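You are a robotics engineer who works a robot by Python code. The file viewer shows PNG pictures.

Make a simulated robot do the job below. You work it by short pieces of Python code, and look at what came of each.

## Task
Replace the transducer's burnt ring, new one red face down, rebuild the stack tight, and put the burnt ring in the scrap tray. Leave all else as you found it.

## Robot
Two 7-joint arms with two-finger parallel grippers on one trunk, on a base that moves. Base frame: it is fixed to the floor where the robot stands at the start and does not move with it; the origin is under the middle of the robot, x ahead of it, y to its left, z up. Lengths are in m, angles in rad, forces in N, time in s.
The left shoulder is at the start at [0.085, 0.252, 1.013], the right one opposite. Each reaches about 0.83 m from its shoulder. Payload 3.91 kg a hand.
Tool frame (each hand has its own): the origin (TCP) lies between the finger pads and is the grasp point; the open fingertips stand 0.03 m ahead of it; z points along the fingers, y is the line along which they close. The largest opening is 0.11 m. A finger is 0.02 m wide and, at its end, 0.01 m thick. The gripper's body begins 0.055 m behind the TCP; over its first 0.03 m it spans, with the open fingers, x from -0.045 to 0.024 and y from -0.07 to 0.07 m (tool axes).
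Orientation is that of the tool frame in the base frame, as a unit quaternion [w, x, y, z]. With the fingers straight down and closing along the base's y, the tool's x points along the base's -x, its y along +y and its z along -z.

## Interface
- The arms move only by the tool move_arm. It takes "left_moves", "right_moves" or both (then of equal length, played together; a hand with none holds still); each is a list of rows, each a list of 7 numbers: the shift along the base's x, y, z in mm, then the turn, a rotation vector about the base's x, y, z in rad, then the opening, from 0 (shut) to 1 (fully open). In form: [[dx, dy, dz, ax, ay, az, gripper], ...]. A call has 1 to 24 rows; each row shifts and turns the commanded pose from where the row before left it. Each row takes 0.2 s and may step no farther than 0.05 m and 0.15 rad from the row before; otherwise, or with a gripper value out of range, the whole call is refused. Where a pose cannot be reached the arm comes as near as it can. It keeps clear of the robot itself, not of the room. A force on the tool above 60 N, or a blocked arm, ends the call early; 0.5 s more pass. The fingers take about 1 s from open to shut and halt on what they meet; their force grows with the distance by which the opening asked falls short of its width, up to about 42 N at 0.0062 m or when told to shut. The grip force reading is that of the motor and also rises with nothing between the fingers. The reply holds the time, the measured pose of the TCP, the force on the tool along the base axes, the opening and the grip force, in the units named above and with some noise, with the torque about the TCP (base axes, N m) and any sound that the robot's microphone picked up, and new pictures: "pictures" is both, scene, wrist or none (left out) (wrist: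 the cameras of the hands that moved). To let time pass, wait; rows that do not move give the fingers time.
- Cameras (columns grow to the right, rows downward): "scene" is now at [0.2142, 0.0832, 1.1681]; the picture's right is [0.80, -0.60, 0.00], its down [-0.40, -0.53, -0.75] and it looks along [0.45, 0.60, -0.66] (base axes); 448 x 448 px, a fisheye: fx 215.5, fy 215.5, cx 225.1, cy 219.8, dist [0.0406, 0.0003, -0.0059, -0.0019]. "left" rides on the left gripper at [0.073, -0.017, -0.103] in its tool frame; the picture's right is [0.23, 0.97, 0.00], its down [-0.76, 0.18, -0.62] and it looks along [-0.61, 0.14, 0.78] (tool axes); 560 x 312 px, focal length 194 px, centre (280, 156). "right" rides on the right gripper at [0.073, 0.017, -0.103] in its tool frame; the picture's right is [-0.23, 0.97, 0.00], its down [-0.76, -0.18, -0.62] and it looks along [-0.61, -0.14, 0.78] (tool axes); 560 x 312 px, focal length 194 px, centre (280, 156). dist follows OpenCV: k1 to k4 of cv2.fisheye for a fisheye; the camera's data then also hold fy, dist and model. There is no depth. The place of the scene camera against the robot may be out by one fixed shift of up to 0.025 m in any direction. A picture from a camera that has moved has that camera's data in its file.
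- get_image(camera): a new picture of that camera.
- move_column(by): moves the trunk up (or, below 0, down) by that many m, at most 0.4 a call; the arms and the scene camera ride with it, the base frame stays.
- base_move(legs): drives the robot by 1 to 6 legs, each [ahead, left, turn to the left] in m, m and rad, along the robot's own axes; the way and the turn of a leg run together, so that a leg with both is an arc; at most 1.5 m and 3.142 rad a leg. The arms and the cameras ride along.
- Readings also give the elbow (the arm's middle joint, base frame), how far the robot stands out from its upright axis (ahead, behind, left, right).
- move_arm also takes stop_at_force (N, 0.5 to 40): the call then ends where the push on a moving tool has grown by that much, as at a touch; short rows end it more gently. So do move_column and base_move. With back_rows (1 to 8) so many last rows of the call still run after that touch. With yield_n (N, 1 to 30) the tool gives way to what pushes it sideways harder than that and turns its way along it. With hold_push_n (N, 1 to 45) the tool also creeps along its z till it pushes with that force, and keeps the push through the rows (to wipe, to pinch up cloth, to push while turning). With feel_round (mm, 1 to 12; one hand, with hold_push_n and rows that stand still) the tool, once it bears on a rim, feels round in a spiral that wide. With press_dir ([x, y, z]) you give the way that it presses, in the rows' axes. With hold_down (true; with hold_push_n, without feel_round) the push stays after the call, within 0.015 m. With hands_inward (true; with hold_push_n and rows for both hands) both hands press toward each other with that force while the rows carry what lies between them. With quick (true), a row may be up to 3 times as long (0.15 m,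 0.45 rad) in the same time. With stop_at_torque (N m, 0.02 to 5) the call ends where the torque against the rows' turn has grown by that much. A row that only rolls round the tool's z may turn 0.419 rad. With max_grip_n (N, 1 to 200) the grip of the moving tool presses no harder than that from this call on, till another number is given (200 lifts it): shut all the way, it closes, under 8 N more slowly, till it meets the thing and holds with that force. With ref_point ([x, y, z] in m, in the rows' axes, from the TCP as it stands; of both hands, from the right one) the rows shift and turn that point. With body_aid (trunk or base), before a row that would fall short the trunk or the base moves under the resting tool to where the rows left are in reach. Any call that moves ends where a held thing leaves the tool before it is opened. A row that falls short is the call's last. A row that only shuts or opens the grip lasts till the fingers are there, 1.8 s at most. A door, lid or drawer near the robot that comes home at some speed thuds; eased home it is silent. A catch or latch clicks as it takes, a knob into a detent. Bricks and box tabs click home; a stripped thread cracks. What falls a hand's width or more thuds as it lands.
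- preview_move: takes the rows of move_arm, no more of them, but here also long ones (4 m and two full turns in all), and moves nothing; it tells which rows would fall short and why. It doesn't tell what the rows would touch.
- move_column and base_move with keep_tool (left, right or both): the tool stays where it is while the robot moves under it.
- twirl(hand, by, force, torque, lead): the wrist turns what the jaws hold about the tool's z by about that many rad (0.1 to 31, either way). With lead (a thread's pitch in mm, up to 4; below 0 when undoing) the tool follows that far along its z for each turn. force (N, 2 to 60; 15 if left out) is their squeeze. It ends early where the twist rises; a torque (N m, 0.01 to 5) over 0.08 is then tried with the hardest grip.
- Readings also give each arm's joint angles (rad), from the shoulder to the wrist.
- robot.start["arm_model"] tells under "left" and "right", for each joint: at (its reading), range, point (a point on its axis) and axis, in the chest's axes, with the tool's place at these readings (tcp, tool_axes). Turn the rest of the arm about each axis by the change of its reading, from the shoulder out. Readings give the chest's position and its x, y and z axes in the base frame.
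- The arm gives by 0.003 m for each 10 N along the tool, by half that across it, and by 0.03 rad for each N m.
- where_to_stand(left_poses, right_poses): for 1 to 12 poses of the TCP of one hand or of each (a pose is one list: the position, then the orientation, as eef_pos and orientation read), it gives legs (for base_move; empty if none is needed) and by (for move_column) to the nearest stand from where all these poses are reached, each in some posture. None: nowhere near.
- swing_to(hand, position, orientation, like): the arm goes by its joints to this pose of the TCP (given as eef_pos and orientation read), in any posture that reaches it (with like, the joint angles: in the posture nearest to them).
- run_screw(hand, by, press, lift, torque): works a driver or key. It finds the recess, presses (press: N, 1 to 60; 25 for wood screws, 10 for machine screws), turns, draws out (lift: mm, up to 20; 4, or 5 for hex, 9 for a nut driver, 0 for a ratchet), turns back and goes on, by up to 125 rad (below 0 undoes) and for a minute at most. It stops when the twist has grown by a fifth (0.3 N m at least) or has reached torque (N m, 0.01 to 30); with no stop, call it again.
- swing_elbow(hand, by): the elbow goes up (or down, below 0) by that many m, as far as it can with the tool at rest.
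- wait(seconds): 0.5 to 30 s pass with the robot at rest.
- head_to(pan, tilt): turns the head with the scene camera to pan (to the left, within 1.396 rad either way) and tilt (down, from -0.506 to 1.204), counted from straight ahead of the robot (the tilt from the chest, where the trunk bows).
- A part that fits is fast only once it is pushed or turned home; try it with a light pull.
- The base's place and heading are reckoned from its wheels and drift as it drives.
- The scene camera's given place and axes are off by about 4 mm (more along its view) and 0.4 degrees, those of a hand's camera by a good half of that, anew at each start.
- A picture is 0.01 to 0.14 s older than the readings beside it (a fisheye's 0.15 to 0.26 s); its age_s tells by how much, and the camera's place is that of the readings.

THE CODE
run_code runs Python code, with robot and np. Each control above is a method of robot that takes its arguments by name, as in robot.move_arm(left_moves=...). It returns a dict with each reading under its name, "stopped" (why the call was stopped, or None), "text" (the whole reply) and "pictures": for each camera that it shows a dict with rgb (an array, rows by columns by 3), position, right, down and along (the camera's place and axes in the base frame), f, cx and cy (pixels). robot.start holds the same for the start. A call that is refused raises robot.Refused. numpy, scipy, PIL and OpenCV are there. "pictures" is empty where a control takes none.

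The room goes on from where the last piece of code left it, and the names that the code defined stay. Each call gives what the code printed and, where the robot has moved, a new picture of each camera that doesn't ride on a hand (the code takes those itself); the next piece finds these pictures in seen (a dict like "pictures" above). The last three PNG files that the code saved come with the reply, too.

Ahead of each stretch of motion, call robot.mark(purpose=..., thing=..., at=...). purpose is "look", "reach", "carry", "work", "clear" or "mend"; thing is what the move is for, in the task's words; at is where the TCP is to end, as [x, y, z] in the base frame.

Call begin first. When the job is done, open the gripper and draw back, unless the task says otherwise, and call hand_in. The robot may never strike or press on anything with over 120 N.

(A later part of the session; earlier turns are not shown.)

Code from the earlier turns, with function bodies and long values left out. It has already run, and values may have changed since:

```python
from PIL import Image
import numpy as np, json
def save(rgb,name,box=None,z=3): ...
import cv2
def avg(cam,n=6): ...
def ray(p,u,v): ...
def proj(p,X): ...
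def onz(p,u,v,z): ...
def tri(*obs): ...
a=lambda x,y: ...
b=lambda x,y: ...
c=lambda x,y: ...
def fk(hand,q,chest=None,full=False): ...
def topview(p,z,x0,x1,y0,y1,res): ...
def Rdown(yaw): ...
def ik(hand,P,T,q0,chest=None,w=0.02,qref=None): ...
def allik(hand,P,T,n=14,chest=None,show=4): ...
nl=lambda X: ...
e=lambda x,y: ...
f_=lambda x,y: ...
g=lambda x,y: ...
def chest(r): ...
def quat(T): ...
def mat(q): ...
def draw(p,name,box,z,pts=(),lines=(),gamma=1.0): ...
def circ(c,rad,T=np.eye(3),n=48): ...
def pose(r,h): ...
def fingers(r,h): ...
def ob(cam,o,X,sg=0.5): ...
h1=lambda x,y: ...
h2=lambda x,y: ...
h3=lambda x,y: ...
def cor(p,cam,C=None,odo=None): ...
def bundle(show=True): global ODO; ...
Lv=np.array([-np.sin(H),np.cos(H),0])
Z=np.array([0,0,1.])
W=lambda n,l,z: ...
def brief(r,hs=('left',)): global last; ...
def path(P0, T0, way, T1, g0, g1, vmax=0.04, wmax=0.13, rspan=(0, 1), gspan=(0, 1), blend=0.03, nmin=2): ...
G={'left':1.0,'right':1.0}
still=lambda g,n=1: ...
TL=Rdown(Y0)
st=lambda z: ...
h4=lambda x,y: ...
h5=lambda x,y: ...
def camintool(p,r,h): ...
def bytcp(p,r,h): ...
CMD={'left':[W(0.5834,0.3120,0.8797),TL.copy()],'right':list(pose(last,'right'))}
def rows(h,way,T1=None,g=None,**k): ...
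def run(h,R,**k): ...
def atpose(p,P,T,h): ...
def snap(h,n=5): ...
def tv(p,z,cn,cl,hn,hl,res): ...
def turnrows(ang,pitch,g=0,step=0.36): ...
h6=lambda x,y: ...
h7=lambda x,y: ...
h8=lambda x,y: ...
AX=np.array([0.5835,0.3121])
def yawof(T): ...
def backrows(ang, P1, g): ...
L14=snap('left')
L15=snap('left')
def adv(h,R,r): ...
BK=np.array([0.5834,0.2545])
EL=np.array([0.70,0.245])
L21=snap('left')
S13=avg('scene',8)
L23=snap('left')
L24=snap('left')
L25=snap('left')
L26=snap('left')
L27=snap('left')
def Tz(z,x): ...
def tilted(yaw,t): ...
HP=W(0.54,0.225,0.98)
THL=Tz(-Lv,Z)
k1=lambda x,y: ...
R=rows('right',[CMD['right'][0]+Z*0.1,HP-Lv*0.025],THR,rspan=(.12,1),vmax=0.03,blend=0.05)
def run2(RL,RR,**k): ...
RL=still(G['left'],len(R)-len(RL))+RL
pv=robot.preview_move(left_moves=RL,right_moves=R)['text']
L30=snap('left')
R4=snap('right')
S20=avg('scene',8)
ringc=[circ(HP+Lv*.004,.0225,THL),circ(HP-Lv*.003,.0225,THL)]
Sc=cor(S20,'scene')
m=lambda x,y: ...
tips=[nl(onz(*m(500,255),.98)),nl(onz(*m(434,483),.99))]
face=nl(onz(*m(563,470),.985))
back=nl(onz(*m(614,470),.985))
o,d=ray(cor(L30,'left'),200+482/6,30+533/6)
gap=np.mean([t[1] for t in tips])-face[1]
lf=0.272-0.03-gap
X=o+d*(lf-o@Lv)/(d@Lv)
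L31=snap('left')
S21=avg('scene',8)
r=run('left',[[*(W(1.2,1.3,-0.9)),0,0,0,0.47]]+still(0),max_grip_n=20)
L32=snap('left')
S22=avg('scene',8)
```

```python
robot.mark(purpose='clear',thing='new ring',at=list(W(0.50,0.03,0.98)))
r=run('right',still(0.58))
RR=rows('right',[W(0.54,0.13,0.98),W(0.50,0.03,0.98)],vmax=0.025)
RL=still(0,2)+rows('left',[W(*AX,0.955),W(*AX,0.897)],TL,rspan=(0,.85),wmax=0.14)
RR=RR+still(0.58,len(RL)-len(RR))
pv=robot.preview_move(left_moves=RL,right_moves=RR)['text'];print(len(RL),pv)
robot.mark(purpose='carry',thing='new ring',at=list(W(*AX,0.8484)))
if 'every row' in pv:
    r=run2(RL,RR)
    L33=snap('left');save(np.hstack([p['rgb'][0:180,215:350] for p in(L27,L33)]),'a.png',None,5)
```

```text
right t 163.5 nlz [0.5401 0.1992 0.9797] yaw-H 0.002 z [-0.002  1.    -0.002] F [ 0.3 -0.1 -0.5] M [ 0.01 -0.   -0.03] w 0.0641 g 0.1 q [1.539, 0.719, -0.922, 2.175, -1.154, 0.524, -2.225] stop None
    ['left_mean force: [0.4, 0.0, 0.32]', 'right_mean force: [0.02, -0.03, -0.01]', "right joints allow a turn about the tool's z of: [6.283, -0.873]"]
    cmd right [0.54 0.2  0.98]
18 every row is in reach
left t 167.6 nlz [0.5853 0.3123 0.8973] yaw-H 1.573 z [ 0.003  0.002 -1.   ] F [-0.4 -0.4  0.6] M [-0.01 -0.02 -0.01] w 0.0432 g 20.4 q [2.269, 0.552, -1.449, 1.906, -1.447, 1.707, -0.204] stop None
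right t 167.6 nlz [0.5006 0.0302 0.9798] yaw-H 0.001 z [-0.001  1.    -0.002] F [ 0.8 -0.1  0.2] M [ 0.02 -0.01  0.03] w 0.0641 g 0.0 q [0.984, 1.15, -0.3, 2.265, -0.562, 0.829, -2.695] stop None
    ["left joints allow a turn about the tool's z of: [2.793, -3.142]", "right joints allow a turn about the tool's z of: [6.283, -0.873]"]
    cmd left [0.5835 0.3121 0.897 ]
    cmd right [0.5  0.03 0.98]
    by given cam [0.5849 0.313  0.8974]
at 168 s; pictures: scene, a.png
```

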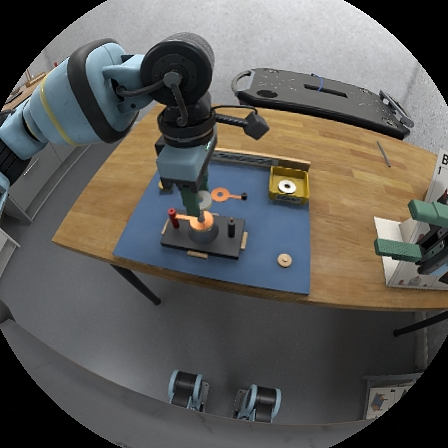

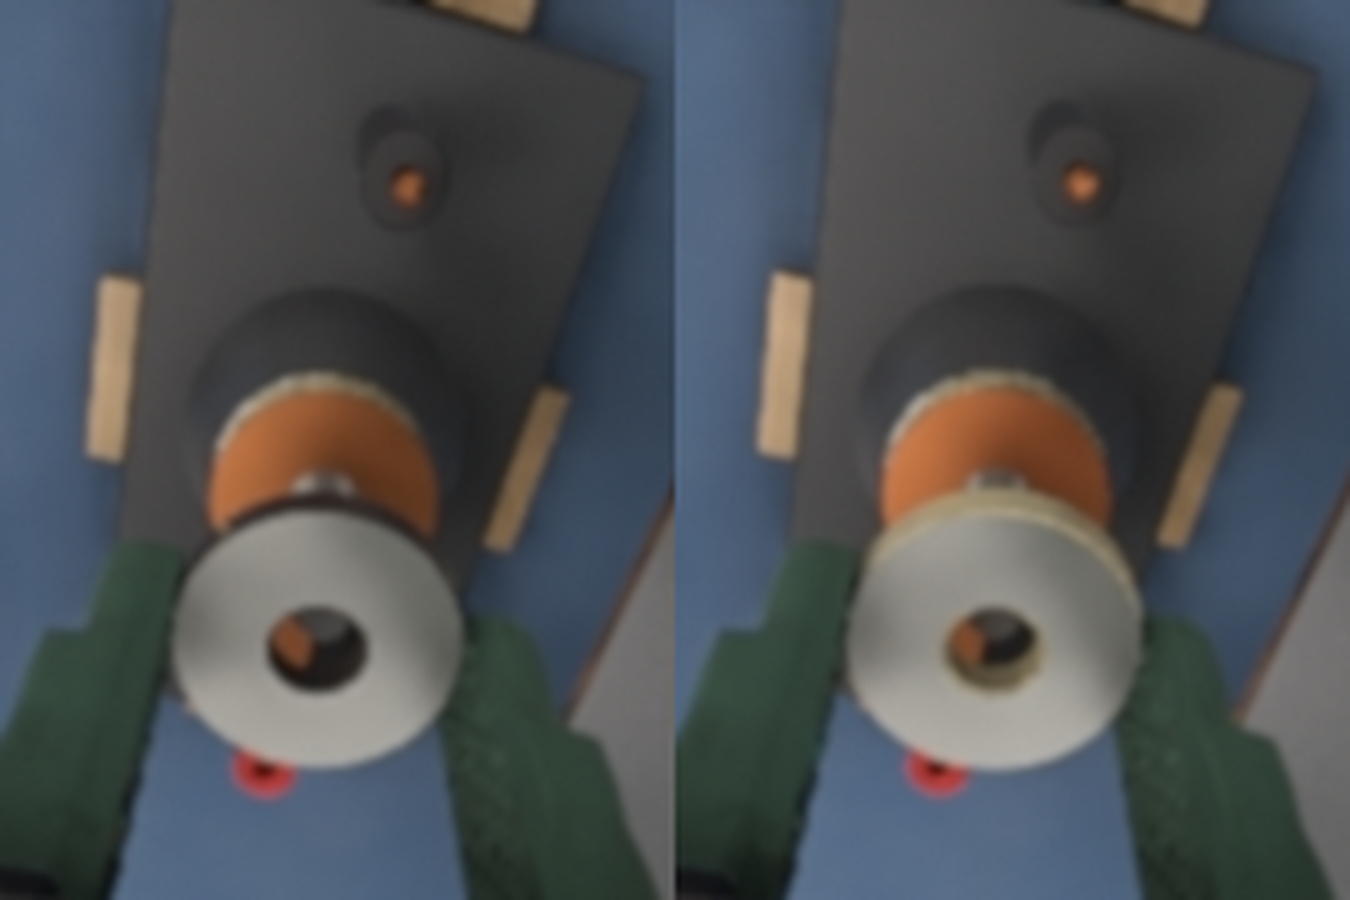

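```python
def down(mm,g=0,step=4.):
    out=[];rem=mm
    while rem>1e-6:
        s_=min(rem,step if rem>9 else 1.5);out.append([0,0,-s_,0,0,0,g]);rem-=s_
    return out
r=run('left',down(52),stop_at_force=4)
L34=snap('left');save(np.hstack([p['rgb'][0:190,215:350] for p in(L25,L34)]),'a.png',None,5)
S23=avg('scene',6);draw(cor(S23,'scene'),'c.png',(160,170,260,260),9,gamma=0.7)
```

```text
left t 169.7 nlz [0.5844 0.3114 0.8694] yaw-H 1.573 z [ 0.001  0.003 -1.   ] F [-0.7  0.5 -0.2] M [ 0.04 -0.01 -0.01] w 0.0432 g 20.8 q [2.222, 0.557, -1.473, 1.918, -1.499, 1.674, -0.204] stop stopped in row 8 (left hand): the force on the tool changed by as much as was asked; the commanded pose now lies on the row's line, as far along as the tool got
    ["left joints allow a turn about the tool's z of: [2.793, -3.142]", "stopped in row 8 (left hand): the force on the tool changed by as much as was asked; the commanded pose now lies on the row's line, as far along as the tool got"]
    cmd left [0.5835 0.3121 0.8694]
    by given cam [0.5852 0.3129 0.8708]
at 170 s; pictures: scene, a.png, c.png
```

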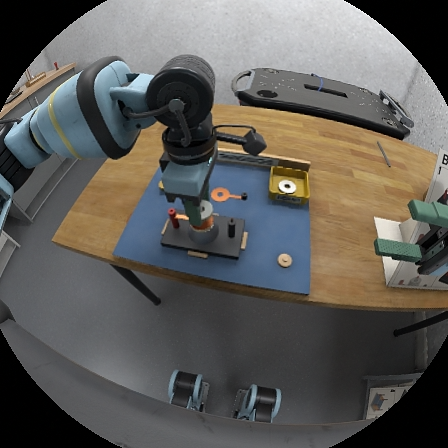

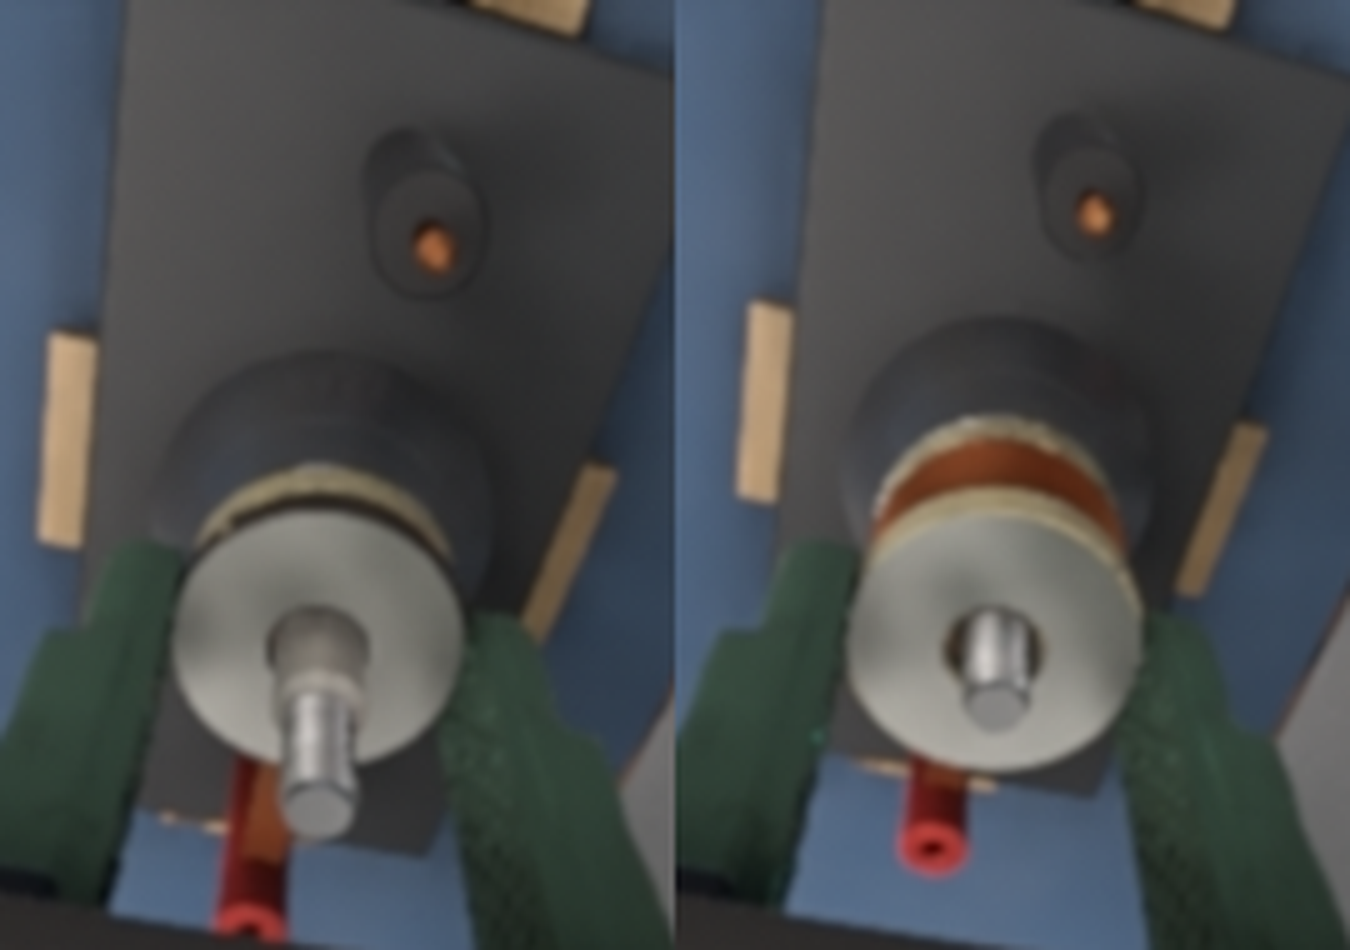

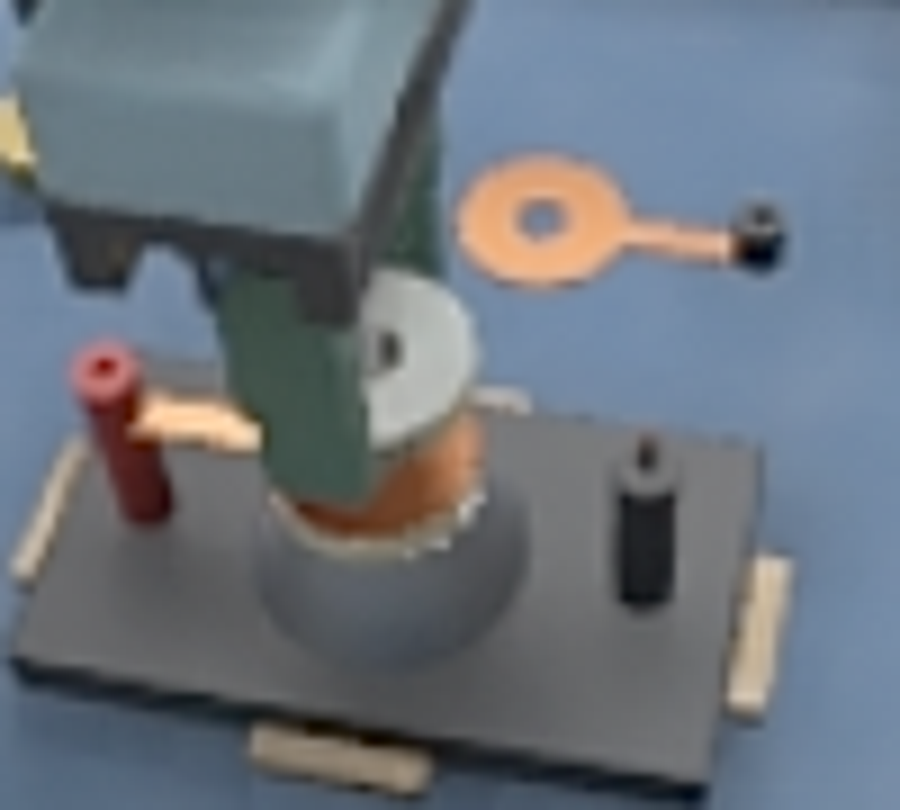

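```python
from scipy import ndimage as ndi
def blob(p,X,kind,rad):
    u,v=proj(cor(p,'left'),X)[0];im=p['rgb'].astype(float)
    sc={'warm':im[...,0]-im[...,2],'bright':im[...,0]}[kind]
    z=6;x0,y0=int(u-rad),max(int(v-rad),0)
    sub=cv2.resize(sc[y0:int(v+rad),x0:int(u+rad)],None,fx=z,fy=z,interpolation=cv2.INTER_CUBIC)
    cy,cx=int((v-y0)*z),int((u-x0)*z);pk=sub[max(cy-24,0):cy+24,max(cx-24,0):cx+24].max()
    lab,n=ndi.label(sub>(pk+np.percentile(sub,35))/2)
    best=min(range(1,n+1),key=lambda i:np.min(np.hypot(*(np.argwhere(lab==i)-[cy,cx]).T)))
    yy,xx=np.nonzero(lab==best);return np.array([x0+(xx.mean()+.5)/z,y0+(yy.mean()+.5)/z])
FE={'pin':(W(.5845,.2552,.834),'warm',10),'clN':(W(.5334,.3108,.768),'bright',24),'clF':(W(.6345,.3112,.768),'bright',27)}
def feats(p): return {k:blob(p,*v) for k,v in FE.items()}
for nm,p in(('L24',L24),('L25',L25),('L26',L26),('L34',L34),('L33',L33),('L27',L27),('L14',L14),('L15',L15)):
    f=feats(p);print(nm,nl(p['P']),{k:((nl(onz(cor(p,'left'),*f[k],FE[k][0][2]))-nl(FE[k][0]))[:2]*1000).round(2) for k in f},nl(p['T'][:,2]))
def drawring(p):
    c=p['P']+p['T'][:,2]*.025;draw(cor(p,'left'),'t.png',(245,95,312,172),8,lines=[circ(c,.0222,p['T']),circ(c,.0075,p['T'],24)]);return np.array(Image.open('t.png'))
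im=np.hstack([drawring(p) for p in(L25,L26,L34)]);import os;os.remove('t.png');save(im,'a.png',None,1)
```

```text
L24 [0.5835 0.3121 0.858 ] {'pin': array([0.35, 0.92]), 'clN': array([0.96, 0.19]), 'clF': array([-1.09, -0.41])} [ 0.0044  0.0006 -1.    ]
L25 [0.5835 0.3121 0.8484] {'pin': array([-0.57, -0.06]), 'clN': array([-0.26, -2.04]), 'clF': array([-1.85, -1.18])} [ 0.0044  0.0006 -1.    ]
L26 [0.5835 0.3121 0.8574] {'pin': array([-0.69,  0.16]), 'clN': array([-0.18, -0.78]), 'clF': array([-1.88, -1.04])} [ 0.0033  0.0022 -1.    ]
L34 [0.5835 0.3121 0.8694] {'pin': array([-0.73, -0.32]), 'clN': array([-0.17, -1.11]), 'clF': array([-2.38, -1.54])} [ 0.0005  0.0028 -1.    ]
L33 [0.5835 0.3121 0.897 ] {'pin': array([-0.69, -0.46]), 'clN': array([0.16, 0.03]), 'clF': array([-1.33, -1.34])} [ 0.0033  0.0022 -1.    ]
L27 [0.5835 0.3123 0.897 ] {'pin': array([-1.01, -0.02]), 'clN': array([-0.35,  0.69]), 'clF': array([-2.02, -0.9 ])} [ 0.0044  0.0006 -1.    ]
L14 [0.5835 0.3121 0.861 ] {'pin': array([-1.03, -0.1 ]), 'clN': array([-0.45, -0.66]), 'clF': array([-1.52, -1.42])} [-0.0022  0.0033 -1.    ]
L15 [0.5835 0.3121 0.906 ] {'pin': array([-0.89,  0.02]), 'clN': array([-0.09,  1.02]), 'clF': array([-1.61, -0.96])} [-0.0022  0.0033 -1.    ]
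at 170 s; pictures: a.png
```

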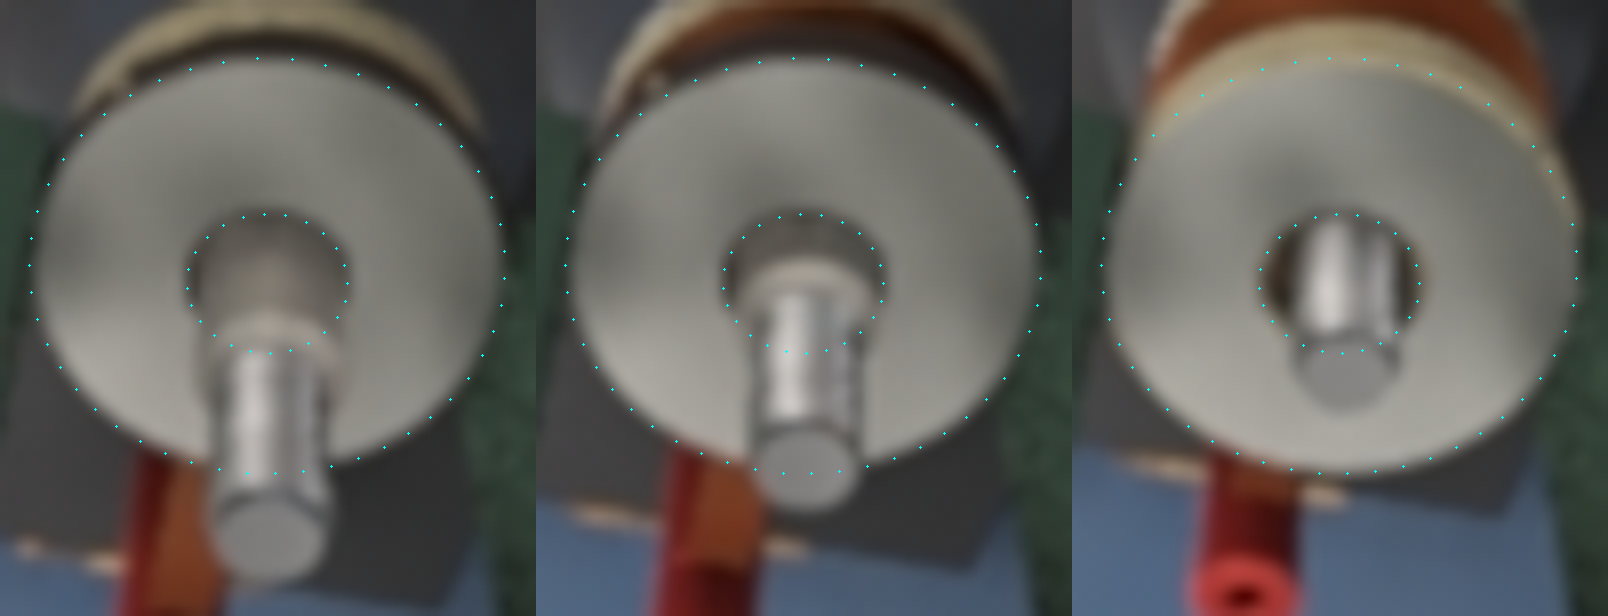

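```python
r=run('left',[[*W(-0.35,-0.6,0.4),0,0,0,0]])
r=run('left',[[0,0,-1.,0,0,0,0]]*3+down(22),stop_at_force=5)
L35=snap('left');save(np.hstack([p['rgb'][0:190,215:350] for p in(L25,L35)]),'a.png',None,5)
def rep(p):
    f=feats(p);print(nl(p['P']),{k:((nl(onz(cor(p,'left'),*f[k],FE[k][0][2]))-nl(FE[k][0]))[:2]*1000).round(2) for k in f},nl(p['T'][:,2]))
rep(L35)
S23=avg('scene',6);draw(cor(S23,'scene'),'c.png',(160,170,260,260),9,gamma=0.7)
```

```text
left t 170.3 nlz [0.5836 0.3126 0.8725] yaw-H 1.573 z [ 0.003  0.002 -1.   ] F [ 0.4  1.1 -0.7] M [ 0.    0.   -0.01] w 0.0432 g 20.6 q [2.224, 0.553, -1.473, 1.92, -1.497, 1.674, -0.201] stop None
    ["left joints allow a turn about the tool's z of: [2.793, -3.142]"]
    cmd left [0.5832 0.3115 0.8698]
left t 171.8 nlz [0.5842 0.3139 0.8699] yaw-H 1.573 z [-0.002  0.006 -1.   ] F [-0.4  3.7  0.7] M [0.09 0.03 0.  ] w 0.0432 g 20.9 q [2.22, 0.557, -1.473, 1.92, -1.501, 1.676, -0.201] stop stopped in row 5 (left hand): the force on the tool changed by as much as was asked; the commanded pose now lies on the row's line, as far along as the tool got
    ["left joints allow a turn about the tool's z of: [2.793, -3.142]", "stopped in row 5 (left hand): the force on the tool changed by as much as was asked; the commanded pose now lies on the row's line, as far along as the tool got"]
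    cmd left [0.5832 0.3115 0.8699]
    by given cam [0.5844 0.3139 0.87  ]
[0.5832 0.3115 0.8699] {'pin': array([-1.01, -1.18]), 'clN': array([-0.92, -1.81]), 'clF': array([-2.35, -2.14])} [-0.0017  0.0061 -1.    ]
at 172 s; pictures: scene, a.png, c.png
```

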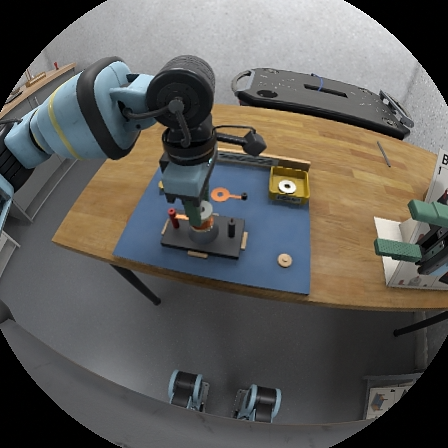

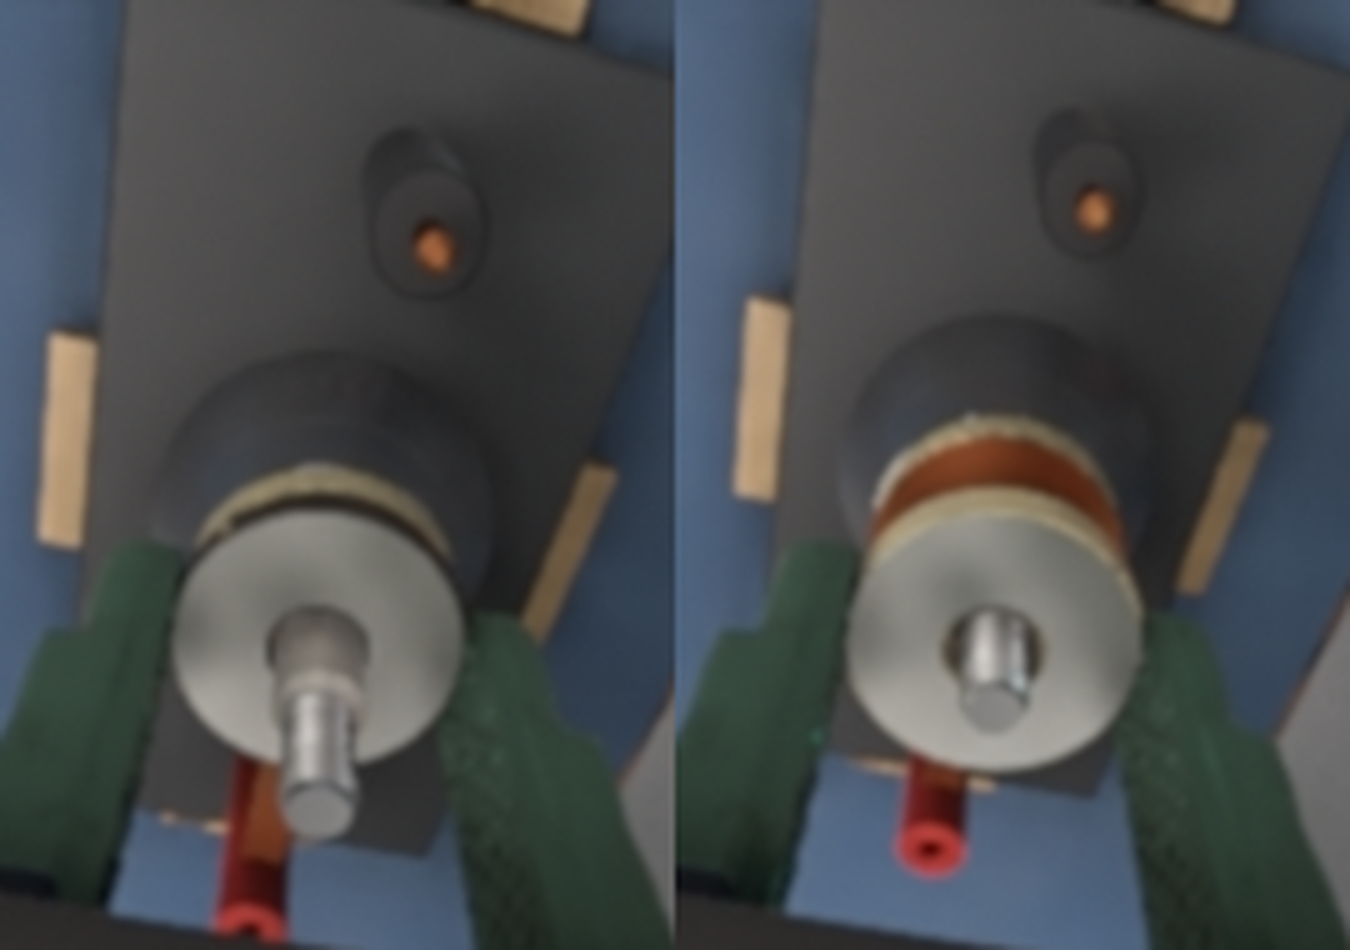

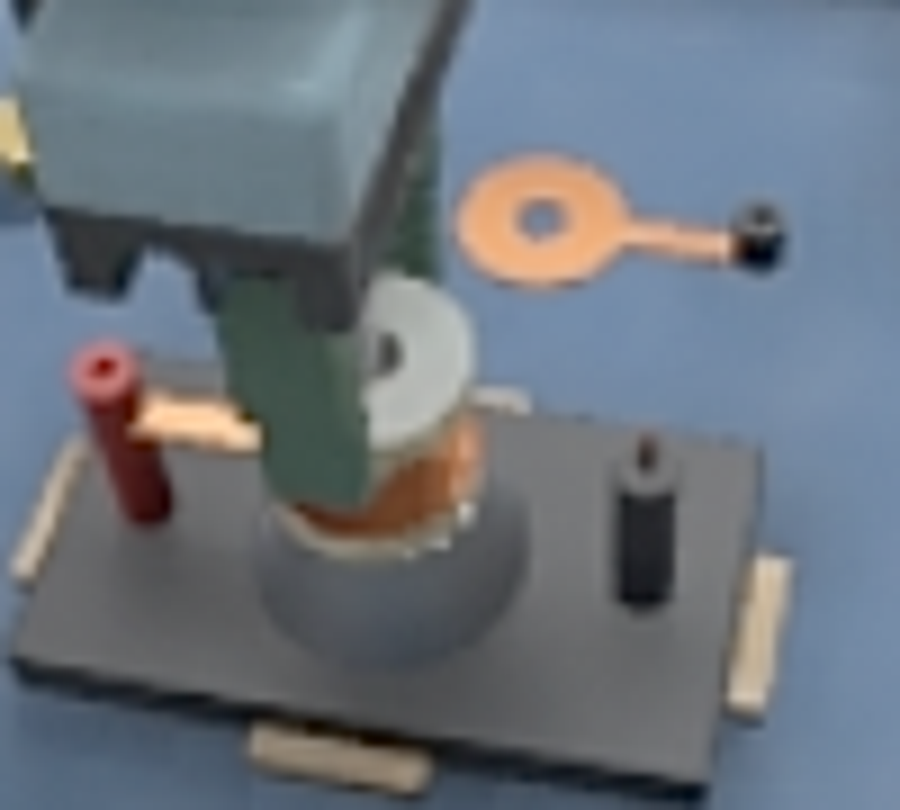

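```python
r=run('left',[[*W(0.0,1.2,0.0),0,0,0,0]]+still(0,2))
r=run('left',[[0,0,-1.,0,0,0,0]]*3+down(22),stop_at_force=5)
L35=snap('left');save(np.hstack([p['rgb'][0:190,215:350] for p in(L25,L35)]),'a.png',None,5)
rep(L35)
S23=avg('scene',6);draw(cor(S23,'scene'),'c.png',(160,170,260,260),9,gamma=0.7)
```

```text
left t 172.4 nlz [0.5839 0.3139 0.8696] yaw-H 1.57 z [ 0.002  0.001 -1.   ] F [0.  0.6 0.3] M [ 0.04  0.01 -0.01] w 0.0432 g 20.4 q [2.218, 0.56, -1.473, 1.923, -1.503, 1.672, -0.202] stop None
    ['left_mean force: [-0.3, 2.11, 0.47]', 'right_mean force: [-0.01, 0.03, 0.32]', "left joints allow a turn about the tool's z of: [2.793, -3.142]"]
    cmd left [0.5832 0.3127 0.8699]
left t 174.9 nlz [0.5845 0.3132 0.8466] yaw-H 1.573 z [-0.002  0.006 -1.   ] F [-0.7  1.6  4.7] M [ 0.1   0.11 -0.02] w 0.0432 g 20.6 q [2.18, 0.56, -1.496, 1.927, -1.548, 1.646, -0.202] stop None
    ["left joints allow a turn about the tool's z of: [2.793, -3.142]"]
    cmd left [0.5832 0.3127 0.8449]
    by given cam [0.5843 0.3139 0.8465]
[0.5832 0.3127 0.8449] {'pin': array([-0.45, -0.23]), 'clN': array([ 0.  , -2.71]), 'clF': array([-2.58, -1.84])} [-0.0017  0.0061 -1.    ]
at 175 s; pictures: scene, a.png, c.png
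```

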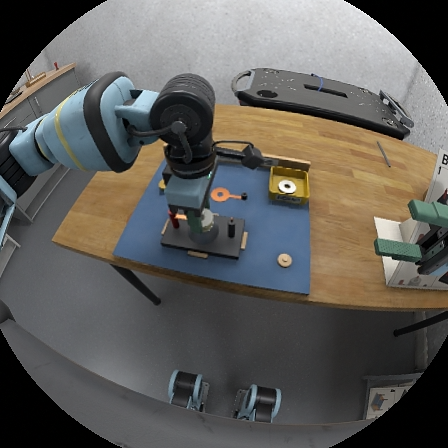

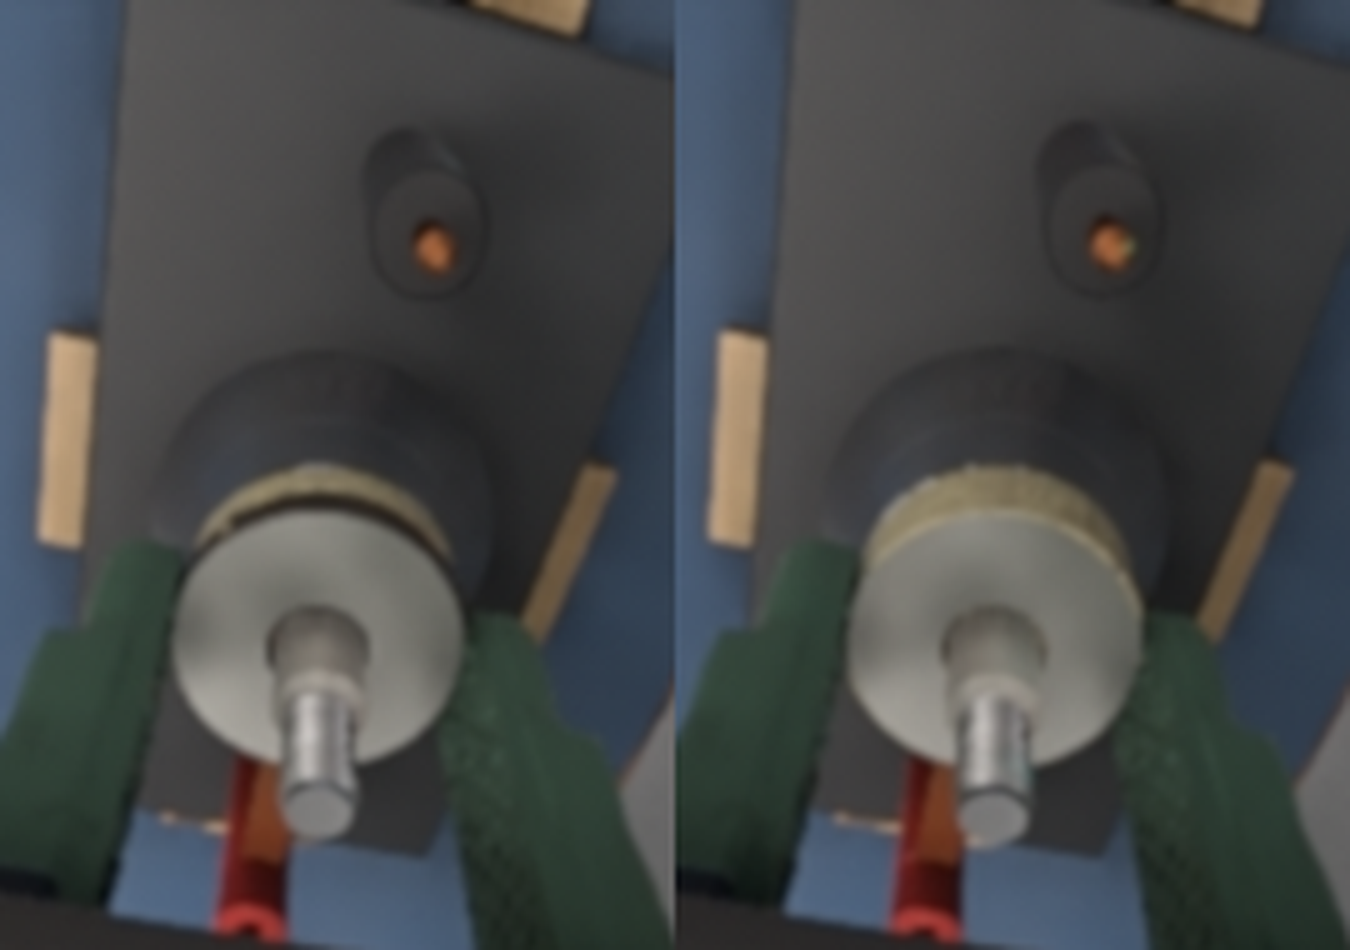

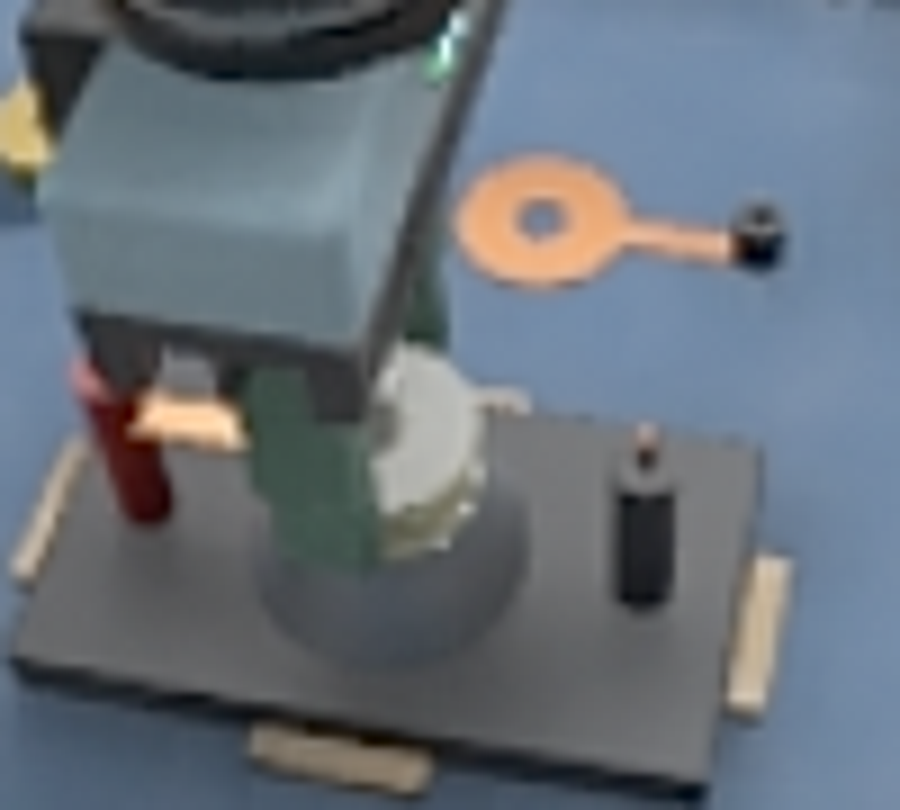

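```python
robot.mark(purpose='clear',thing='new ring',at=list(W(*AX,0.90)))
r=run('left',still(0.52))
robot.mark(purpose='reach',thing='black electrode of the stack',at=list(W(*EL,0.7935)))
CMD['left'][0]+=W(0.0004,0,0.0003)
r=run('left',rows('left',[CMD['left'][0]*[1,1,0]+Z*0.925,W(*EL,0.89),W(*EL,0.7938)],TL,0.3,gspan=(.35,.7),vmax=0.04))
L36=snap('left');save(np.hstack([p['rgb'][80:205,220:340] for p in(L23,L36)]),'a.png',None,6)
S24=avg('scene',8);draw(cor(S24,'scene'),'c.png',(160,170,260,260),11,lines=[circ(st(.8234),.022)],gamma=0.8)
```

```text
left t 175.9 nlz [0.5844 0.3133 0.8466] yaw-H 1.573 z [ 0.001  0.006 -1.   ] F [ 0.3  0.2 -0.8] M [-0.03 -0.01  0.02] w 0.0572 g 0.0 q [2.18, 0.562, -1.494, 1.93, -1.548, 1.644, -0.202] stop None
    ['left_mean force: [0.05, 0.24, 0.25]', 'right_mean force: [-0.04, 0.05, -0.1]', "left joints allow a turn about the tool's z of: [2.793, -3.142]"]
    cmd left [0.5832 0.3127 0.8449]
left t 178.3 nlz [0.7    0.2459 0.7929] yaw-H 1.57 z [ 0. -0. -1.] F [-0.   0.2  0.9] M [ 0.04  0.01 -0.01] w 0.033 g 0.1 q [2.115, 0.225, -1.562, 1.293, -1.63, 1.548, -0.503] stop None
    ["left joints allow a turn about the tool's z of: [2.443, -3.491]"]
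    cmd left [0.7    0.245  0.7938]
    by given cam [0.7003 0.2451 0.7926]
at 178 s; pictures: scene, a.png, c.png
```

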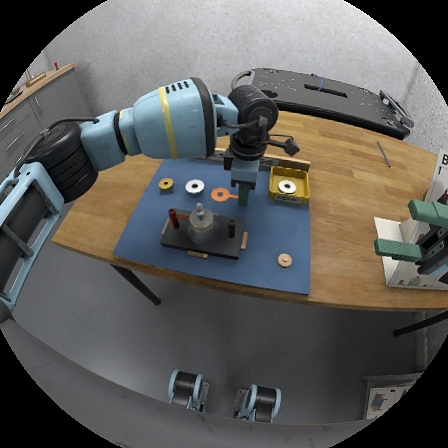

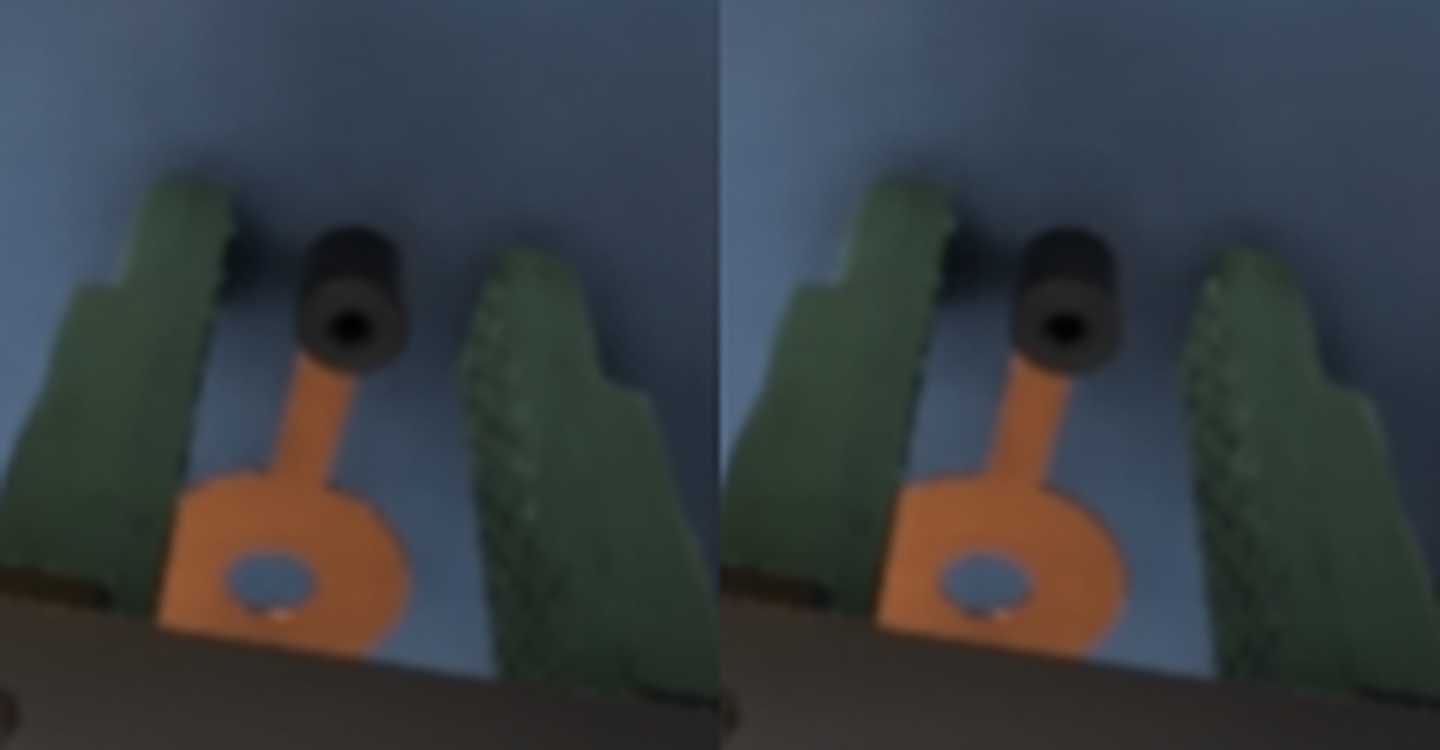

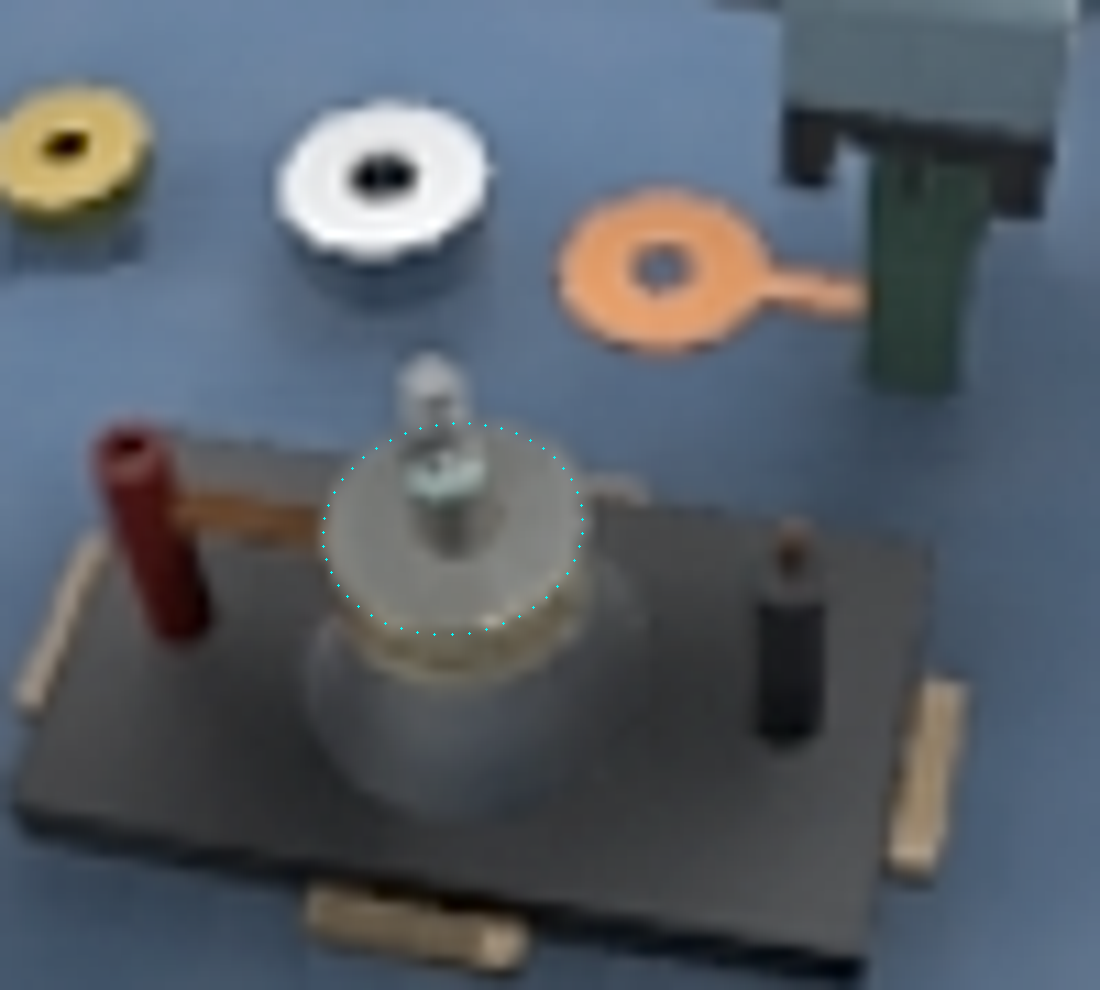

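```python
CMD['left'][0]=W(EL[0]-0.0004,EL[1],0.7933)
r=run('left',[[*W(0.4,0,0),0,0,0,0.2]]+still(0),max_grip_n=200)
L37=snap('left')
robot.mark(purpose='carry',thing='black electrode of the stack',at=list(W(*BK,0.8567)))
r=run('left',rows('left',[W(*EL,0.905),W(*BK,0.917),W(*BK,0.899)],vmax=0.03))
L38=snap('left');save(np.hstack([(255*(p['rgb'][55:205,215:345]/255.)**.7) for p in(L21,L38)]),'a.png',None,6)
S25=avg('scene',8);save(np.hstack([p['rgb'][180:245,175:245] for p in(S13,S25)]),'b.png',None,10)
def shift(p,q,box):
    x0,y0,x1,y1=box;A=p['rgb'][y0:y1,x0:x1,0].astype(np.float32);B=q['rgb'][y0:y1,x0:x1,0].astype(np.float32)
    try:
        cc,M=cv2.findTransformECC(A,B,np.eye(2,3,dtype=np.float32),cv2.MOTION_TRANSLATION,(3,100,1e-5),None,3);return M[:,2].round(2),round(cc,3)
    except cv2.error: return None
print([shift(L21,L38,b_) for b_ in((222,108,245,140),(255,62,310,80),(270,138,285,188))])
```

```text
left t 179.3 nlz [0.7005 0.2463 0.7928] yaw-H 1.57 z [ 0. -0. -1.] F [ 0.1  0.7 -0.1] M [-0.01  0.    0.03] w 0.0121 g 41.7 q [2.115, 0.225, -1.562, 1.29, -1.632, 1.548, -0.504] stop None
    ["left joints allow a turn about the tool's z of: [2.443, -3.491]"]
    cmd left [0.7    0.245  0.7933]
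    by given cam [0.7009 0.2455 0.7926]
left t 181.8 nlz [0.5859 0.2548 0.8998] yaw-H 1.57 z [ 0. -0. -1.] F [-0.3  0.  -0.8] M [-0.02 -0.02 -0.02] w 0.0121 g 42.1 q [2.255, 0.382, -1.428, 1.803, -1.464, 1.721, -0.136] stop None
    ["left joints allow a turn about the tool's z of: [2.793, -3.142]"]
    cmd left [0.5834 0.2545 0.899 ]
    by given cam [0.5859 0.2555 0.8995]
[(array([ 0.94, -0.16], dtype=float32), 0.995), (array([ 1.29, -0.41], dtype=float32), 0.879), (array([ 0.49, -0.16], dtype=float32), 0.928)]
at 182 s; pictures: scene, a.png, b.png
```

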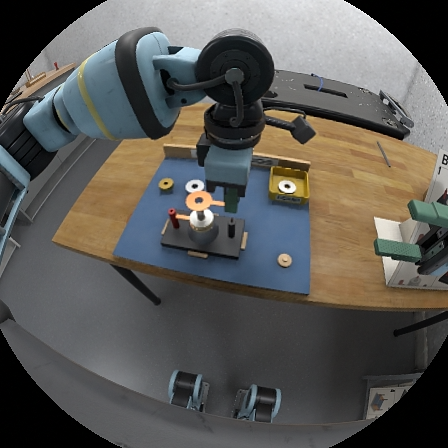

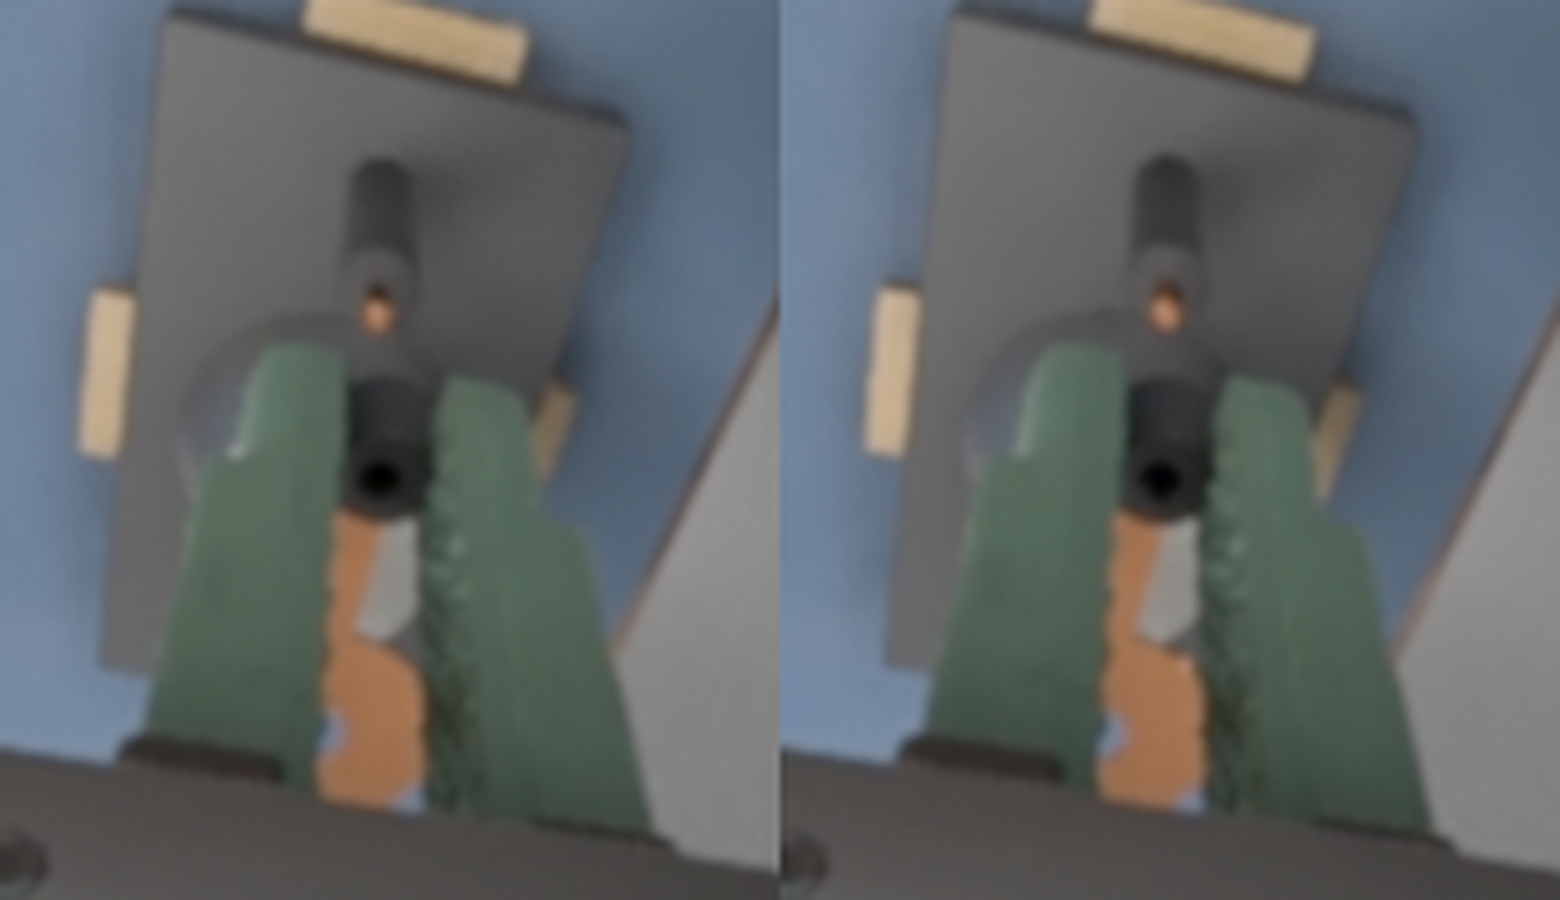

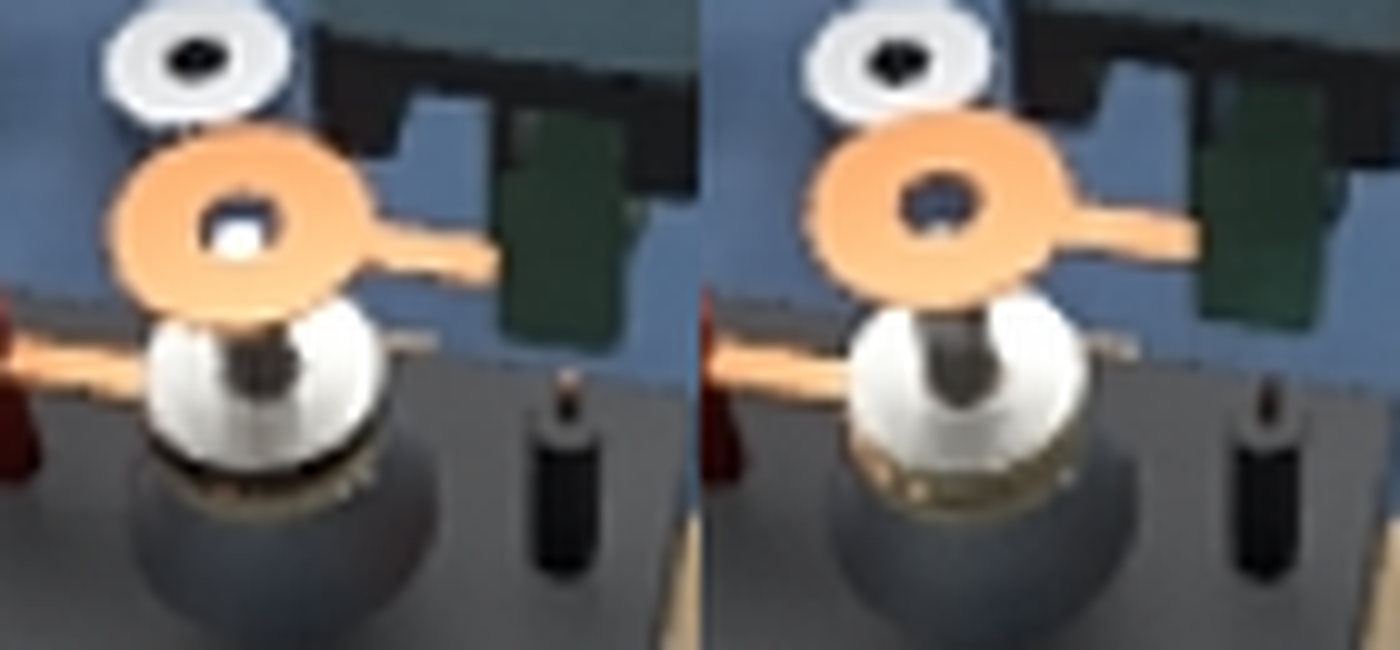

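```python
L39=snap('left');S26=avg('scene',8)
save(np.hstack([p['rgb'][180:245,175:245] for p in(S13,S25,S26)]),'b.png',None,8)
print([shift(L21,L39,b_) for b_ in((222,108,245,140),(255,62,310,80),(270,138,285,188),(271,100,286,112))])
print(S25['age_s'],S26['age_s'],L38['age_s'],L39['age_s'],L21['age_s'],S13['age_s'])
print([shift(S13,S26,b_) for b_ in((184,195,196,212),(210,198,224,212),(165,205,180,232),(185,250,212,262))])
```

```text
by given cam [0.5859 0.2555 0.8995]
[(array([ 0.94, -0.14], dtype=float32), 0.995), (array([ 1.33, -0.39], dtype=float32), 0.895), (array([ 0.44, -0.03], dtype=float32), 0.96), (array([ 1.44, -0.5 ], dtype=float32), 0.924)]
0.233 0.233 0.022 0.022 0.034 0.244
[(array([-0.23, -2.25], dtype=float32), 0.984), (array([-0.31, -2.22], dtype=float32), 0.944), (array([0.31, 0.35], dtype=float32), 0.965), (array([0.39, 0.16], dtype=float32), 0.983)]
at 182 s; pictures: b.png
```

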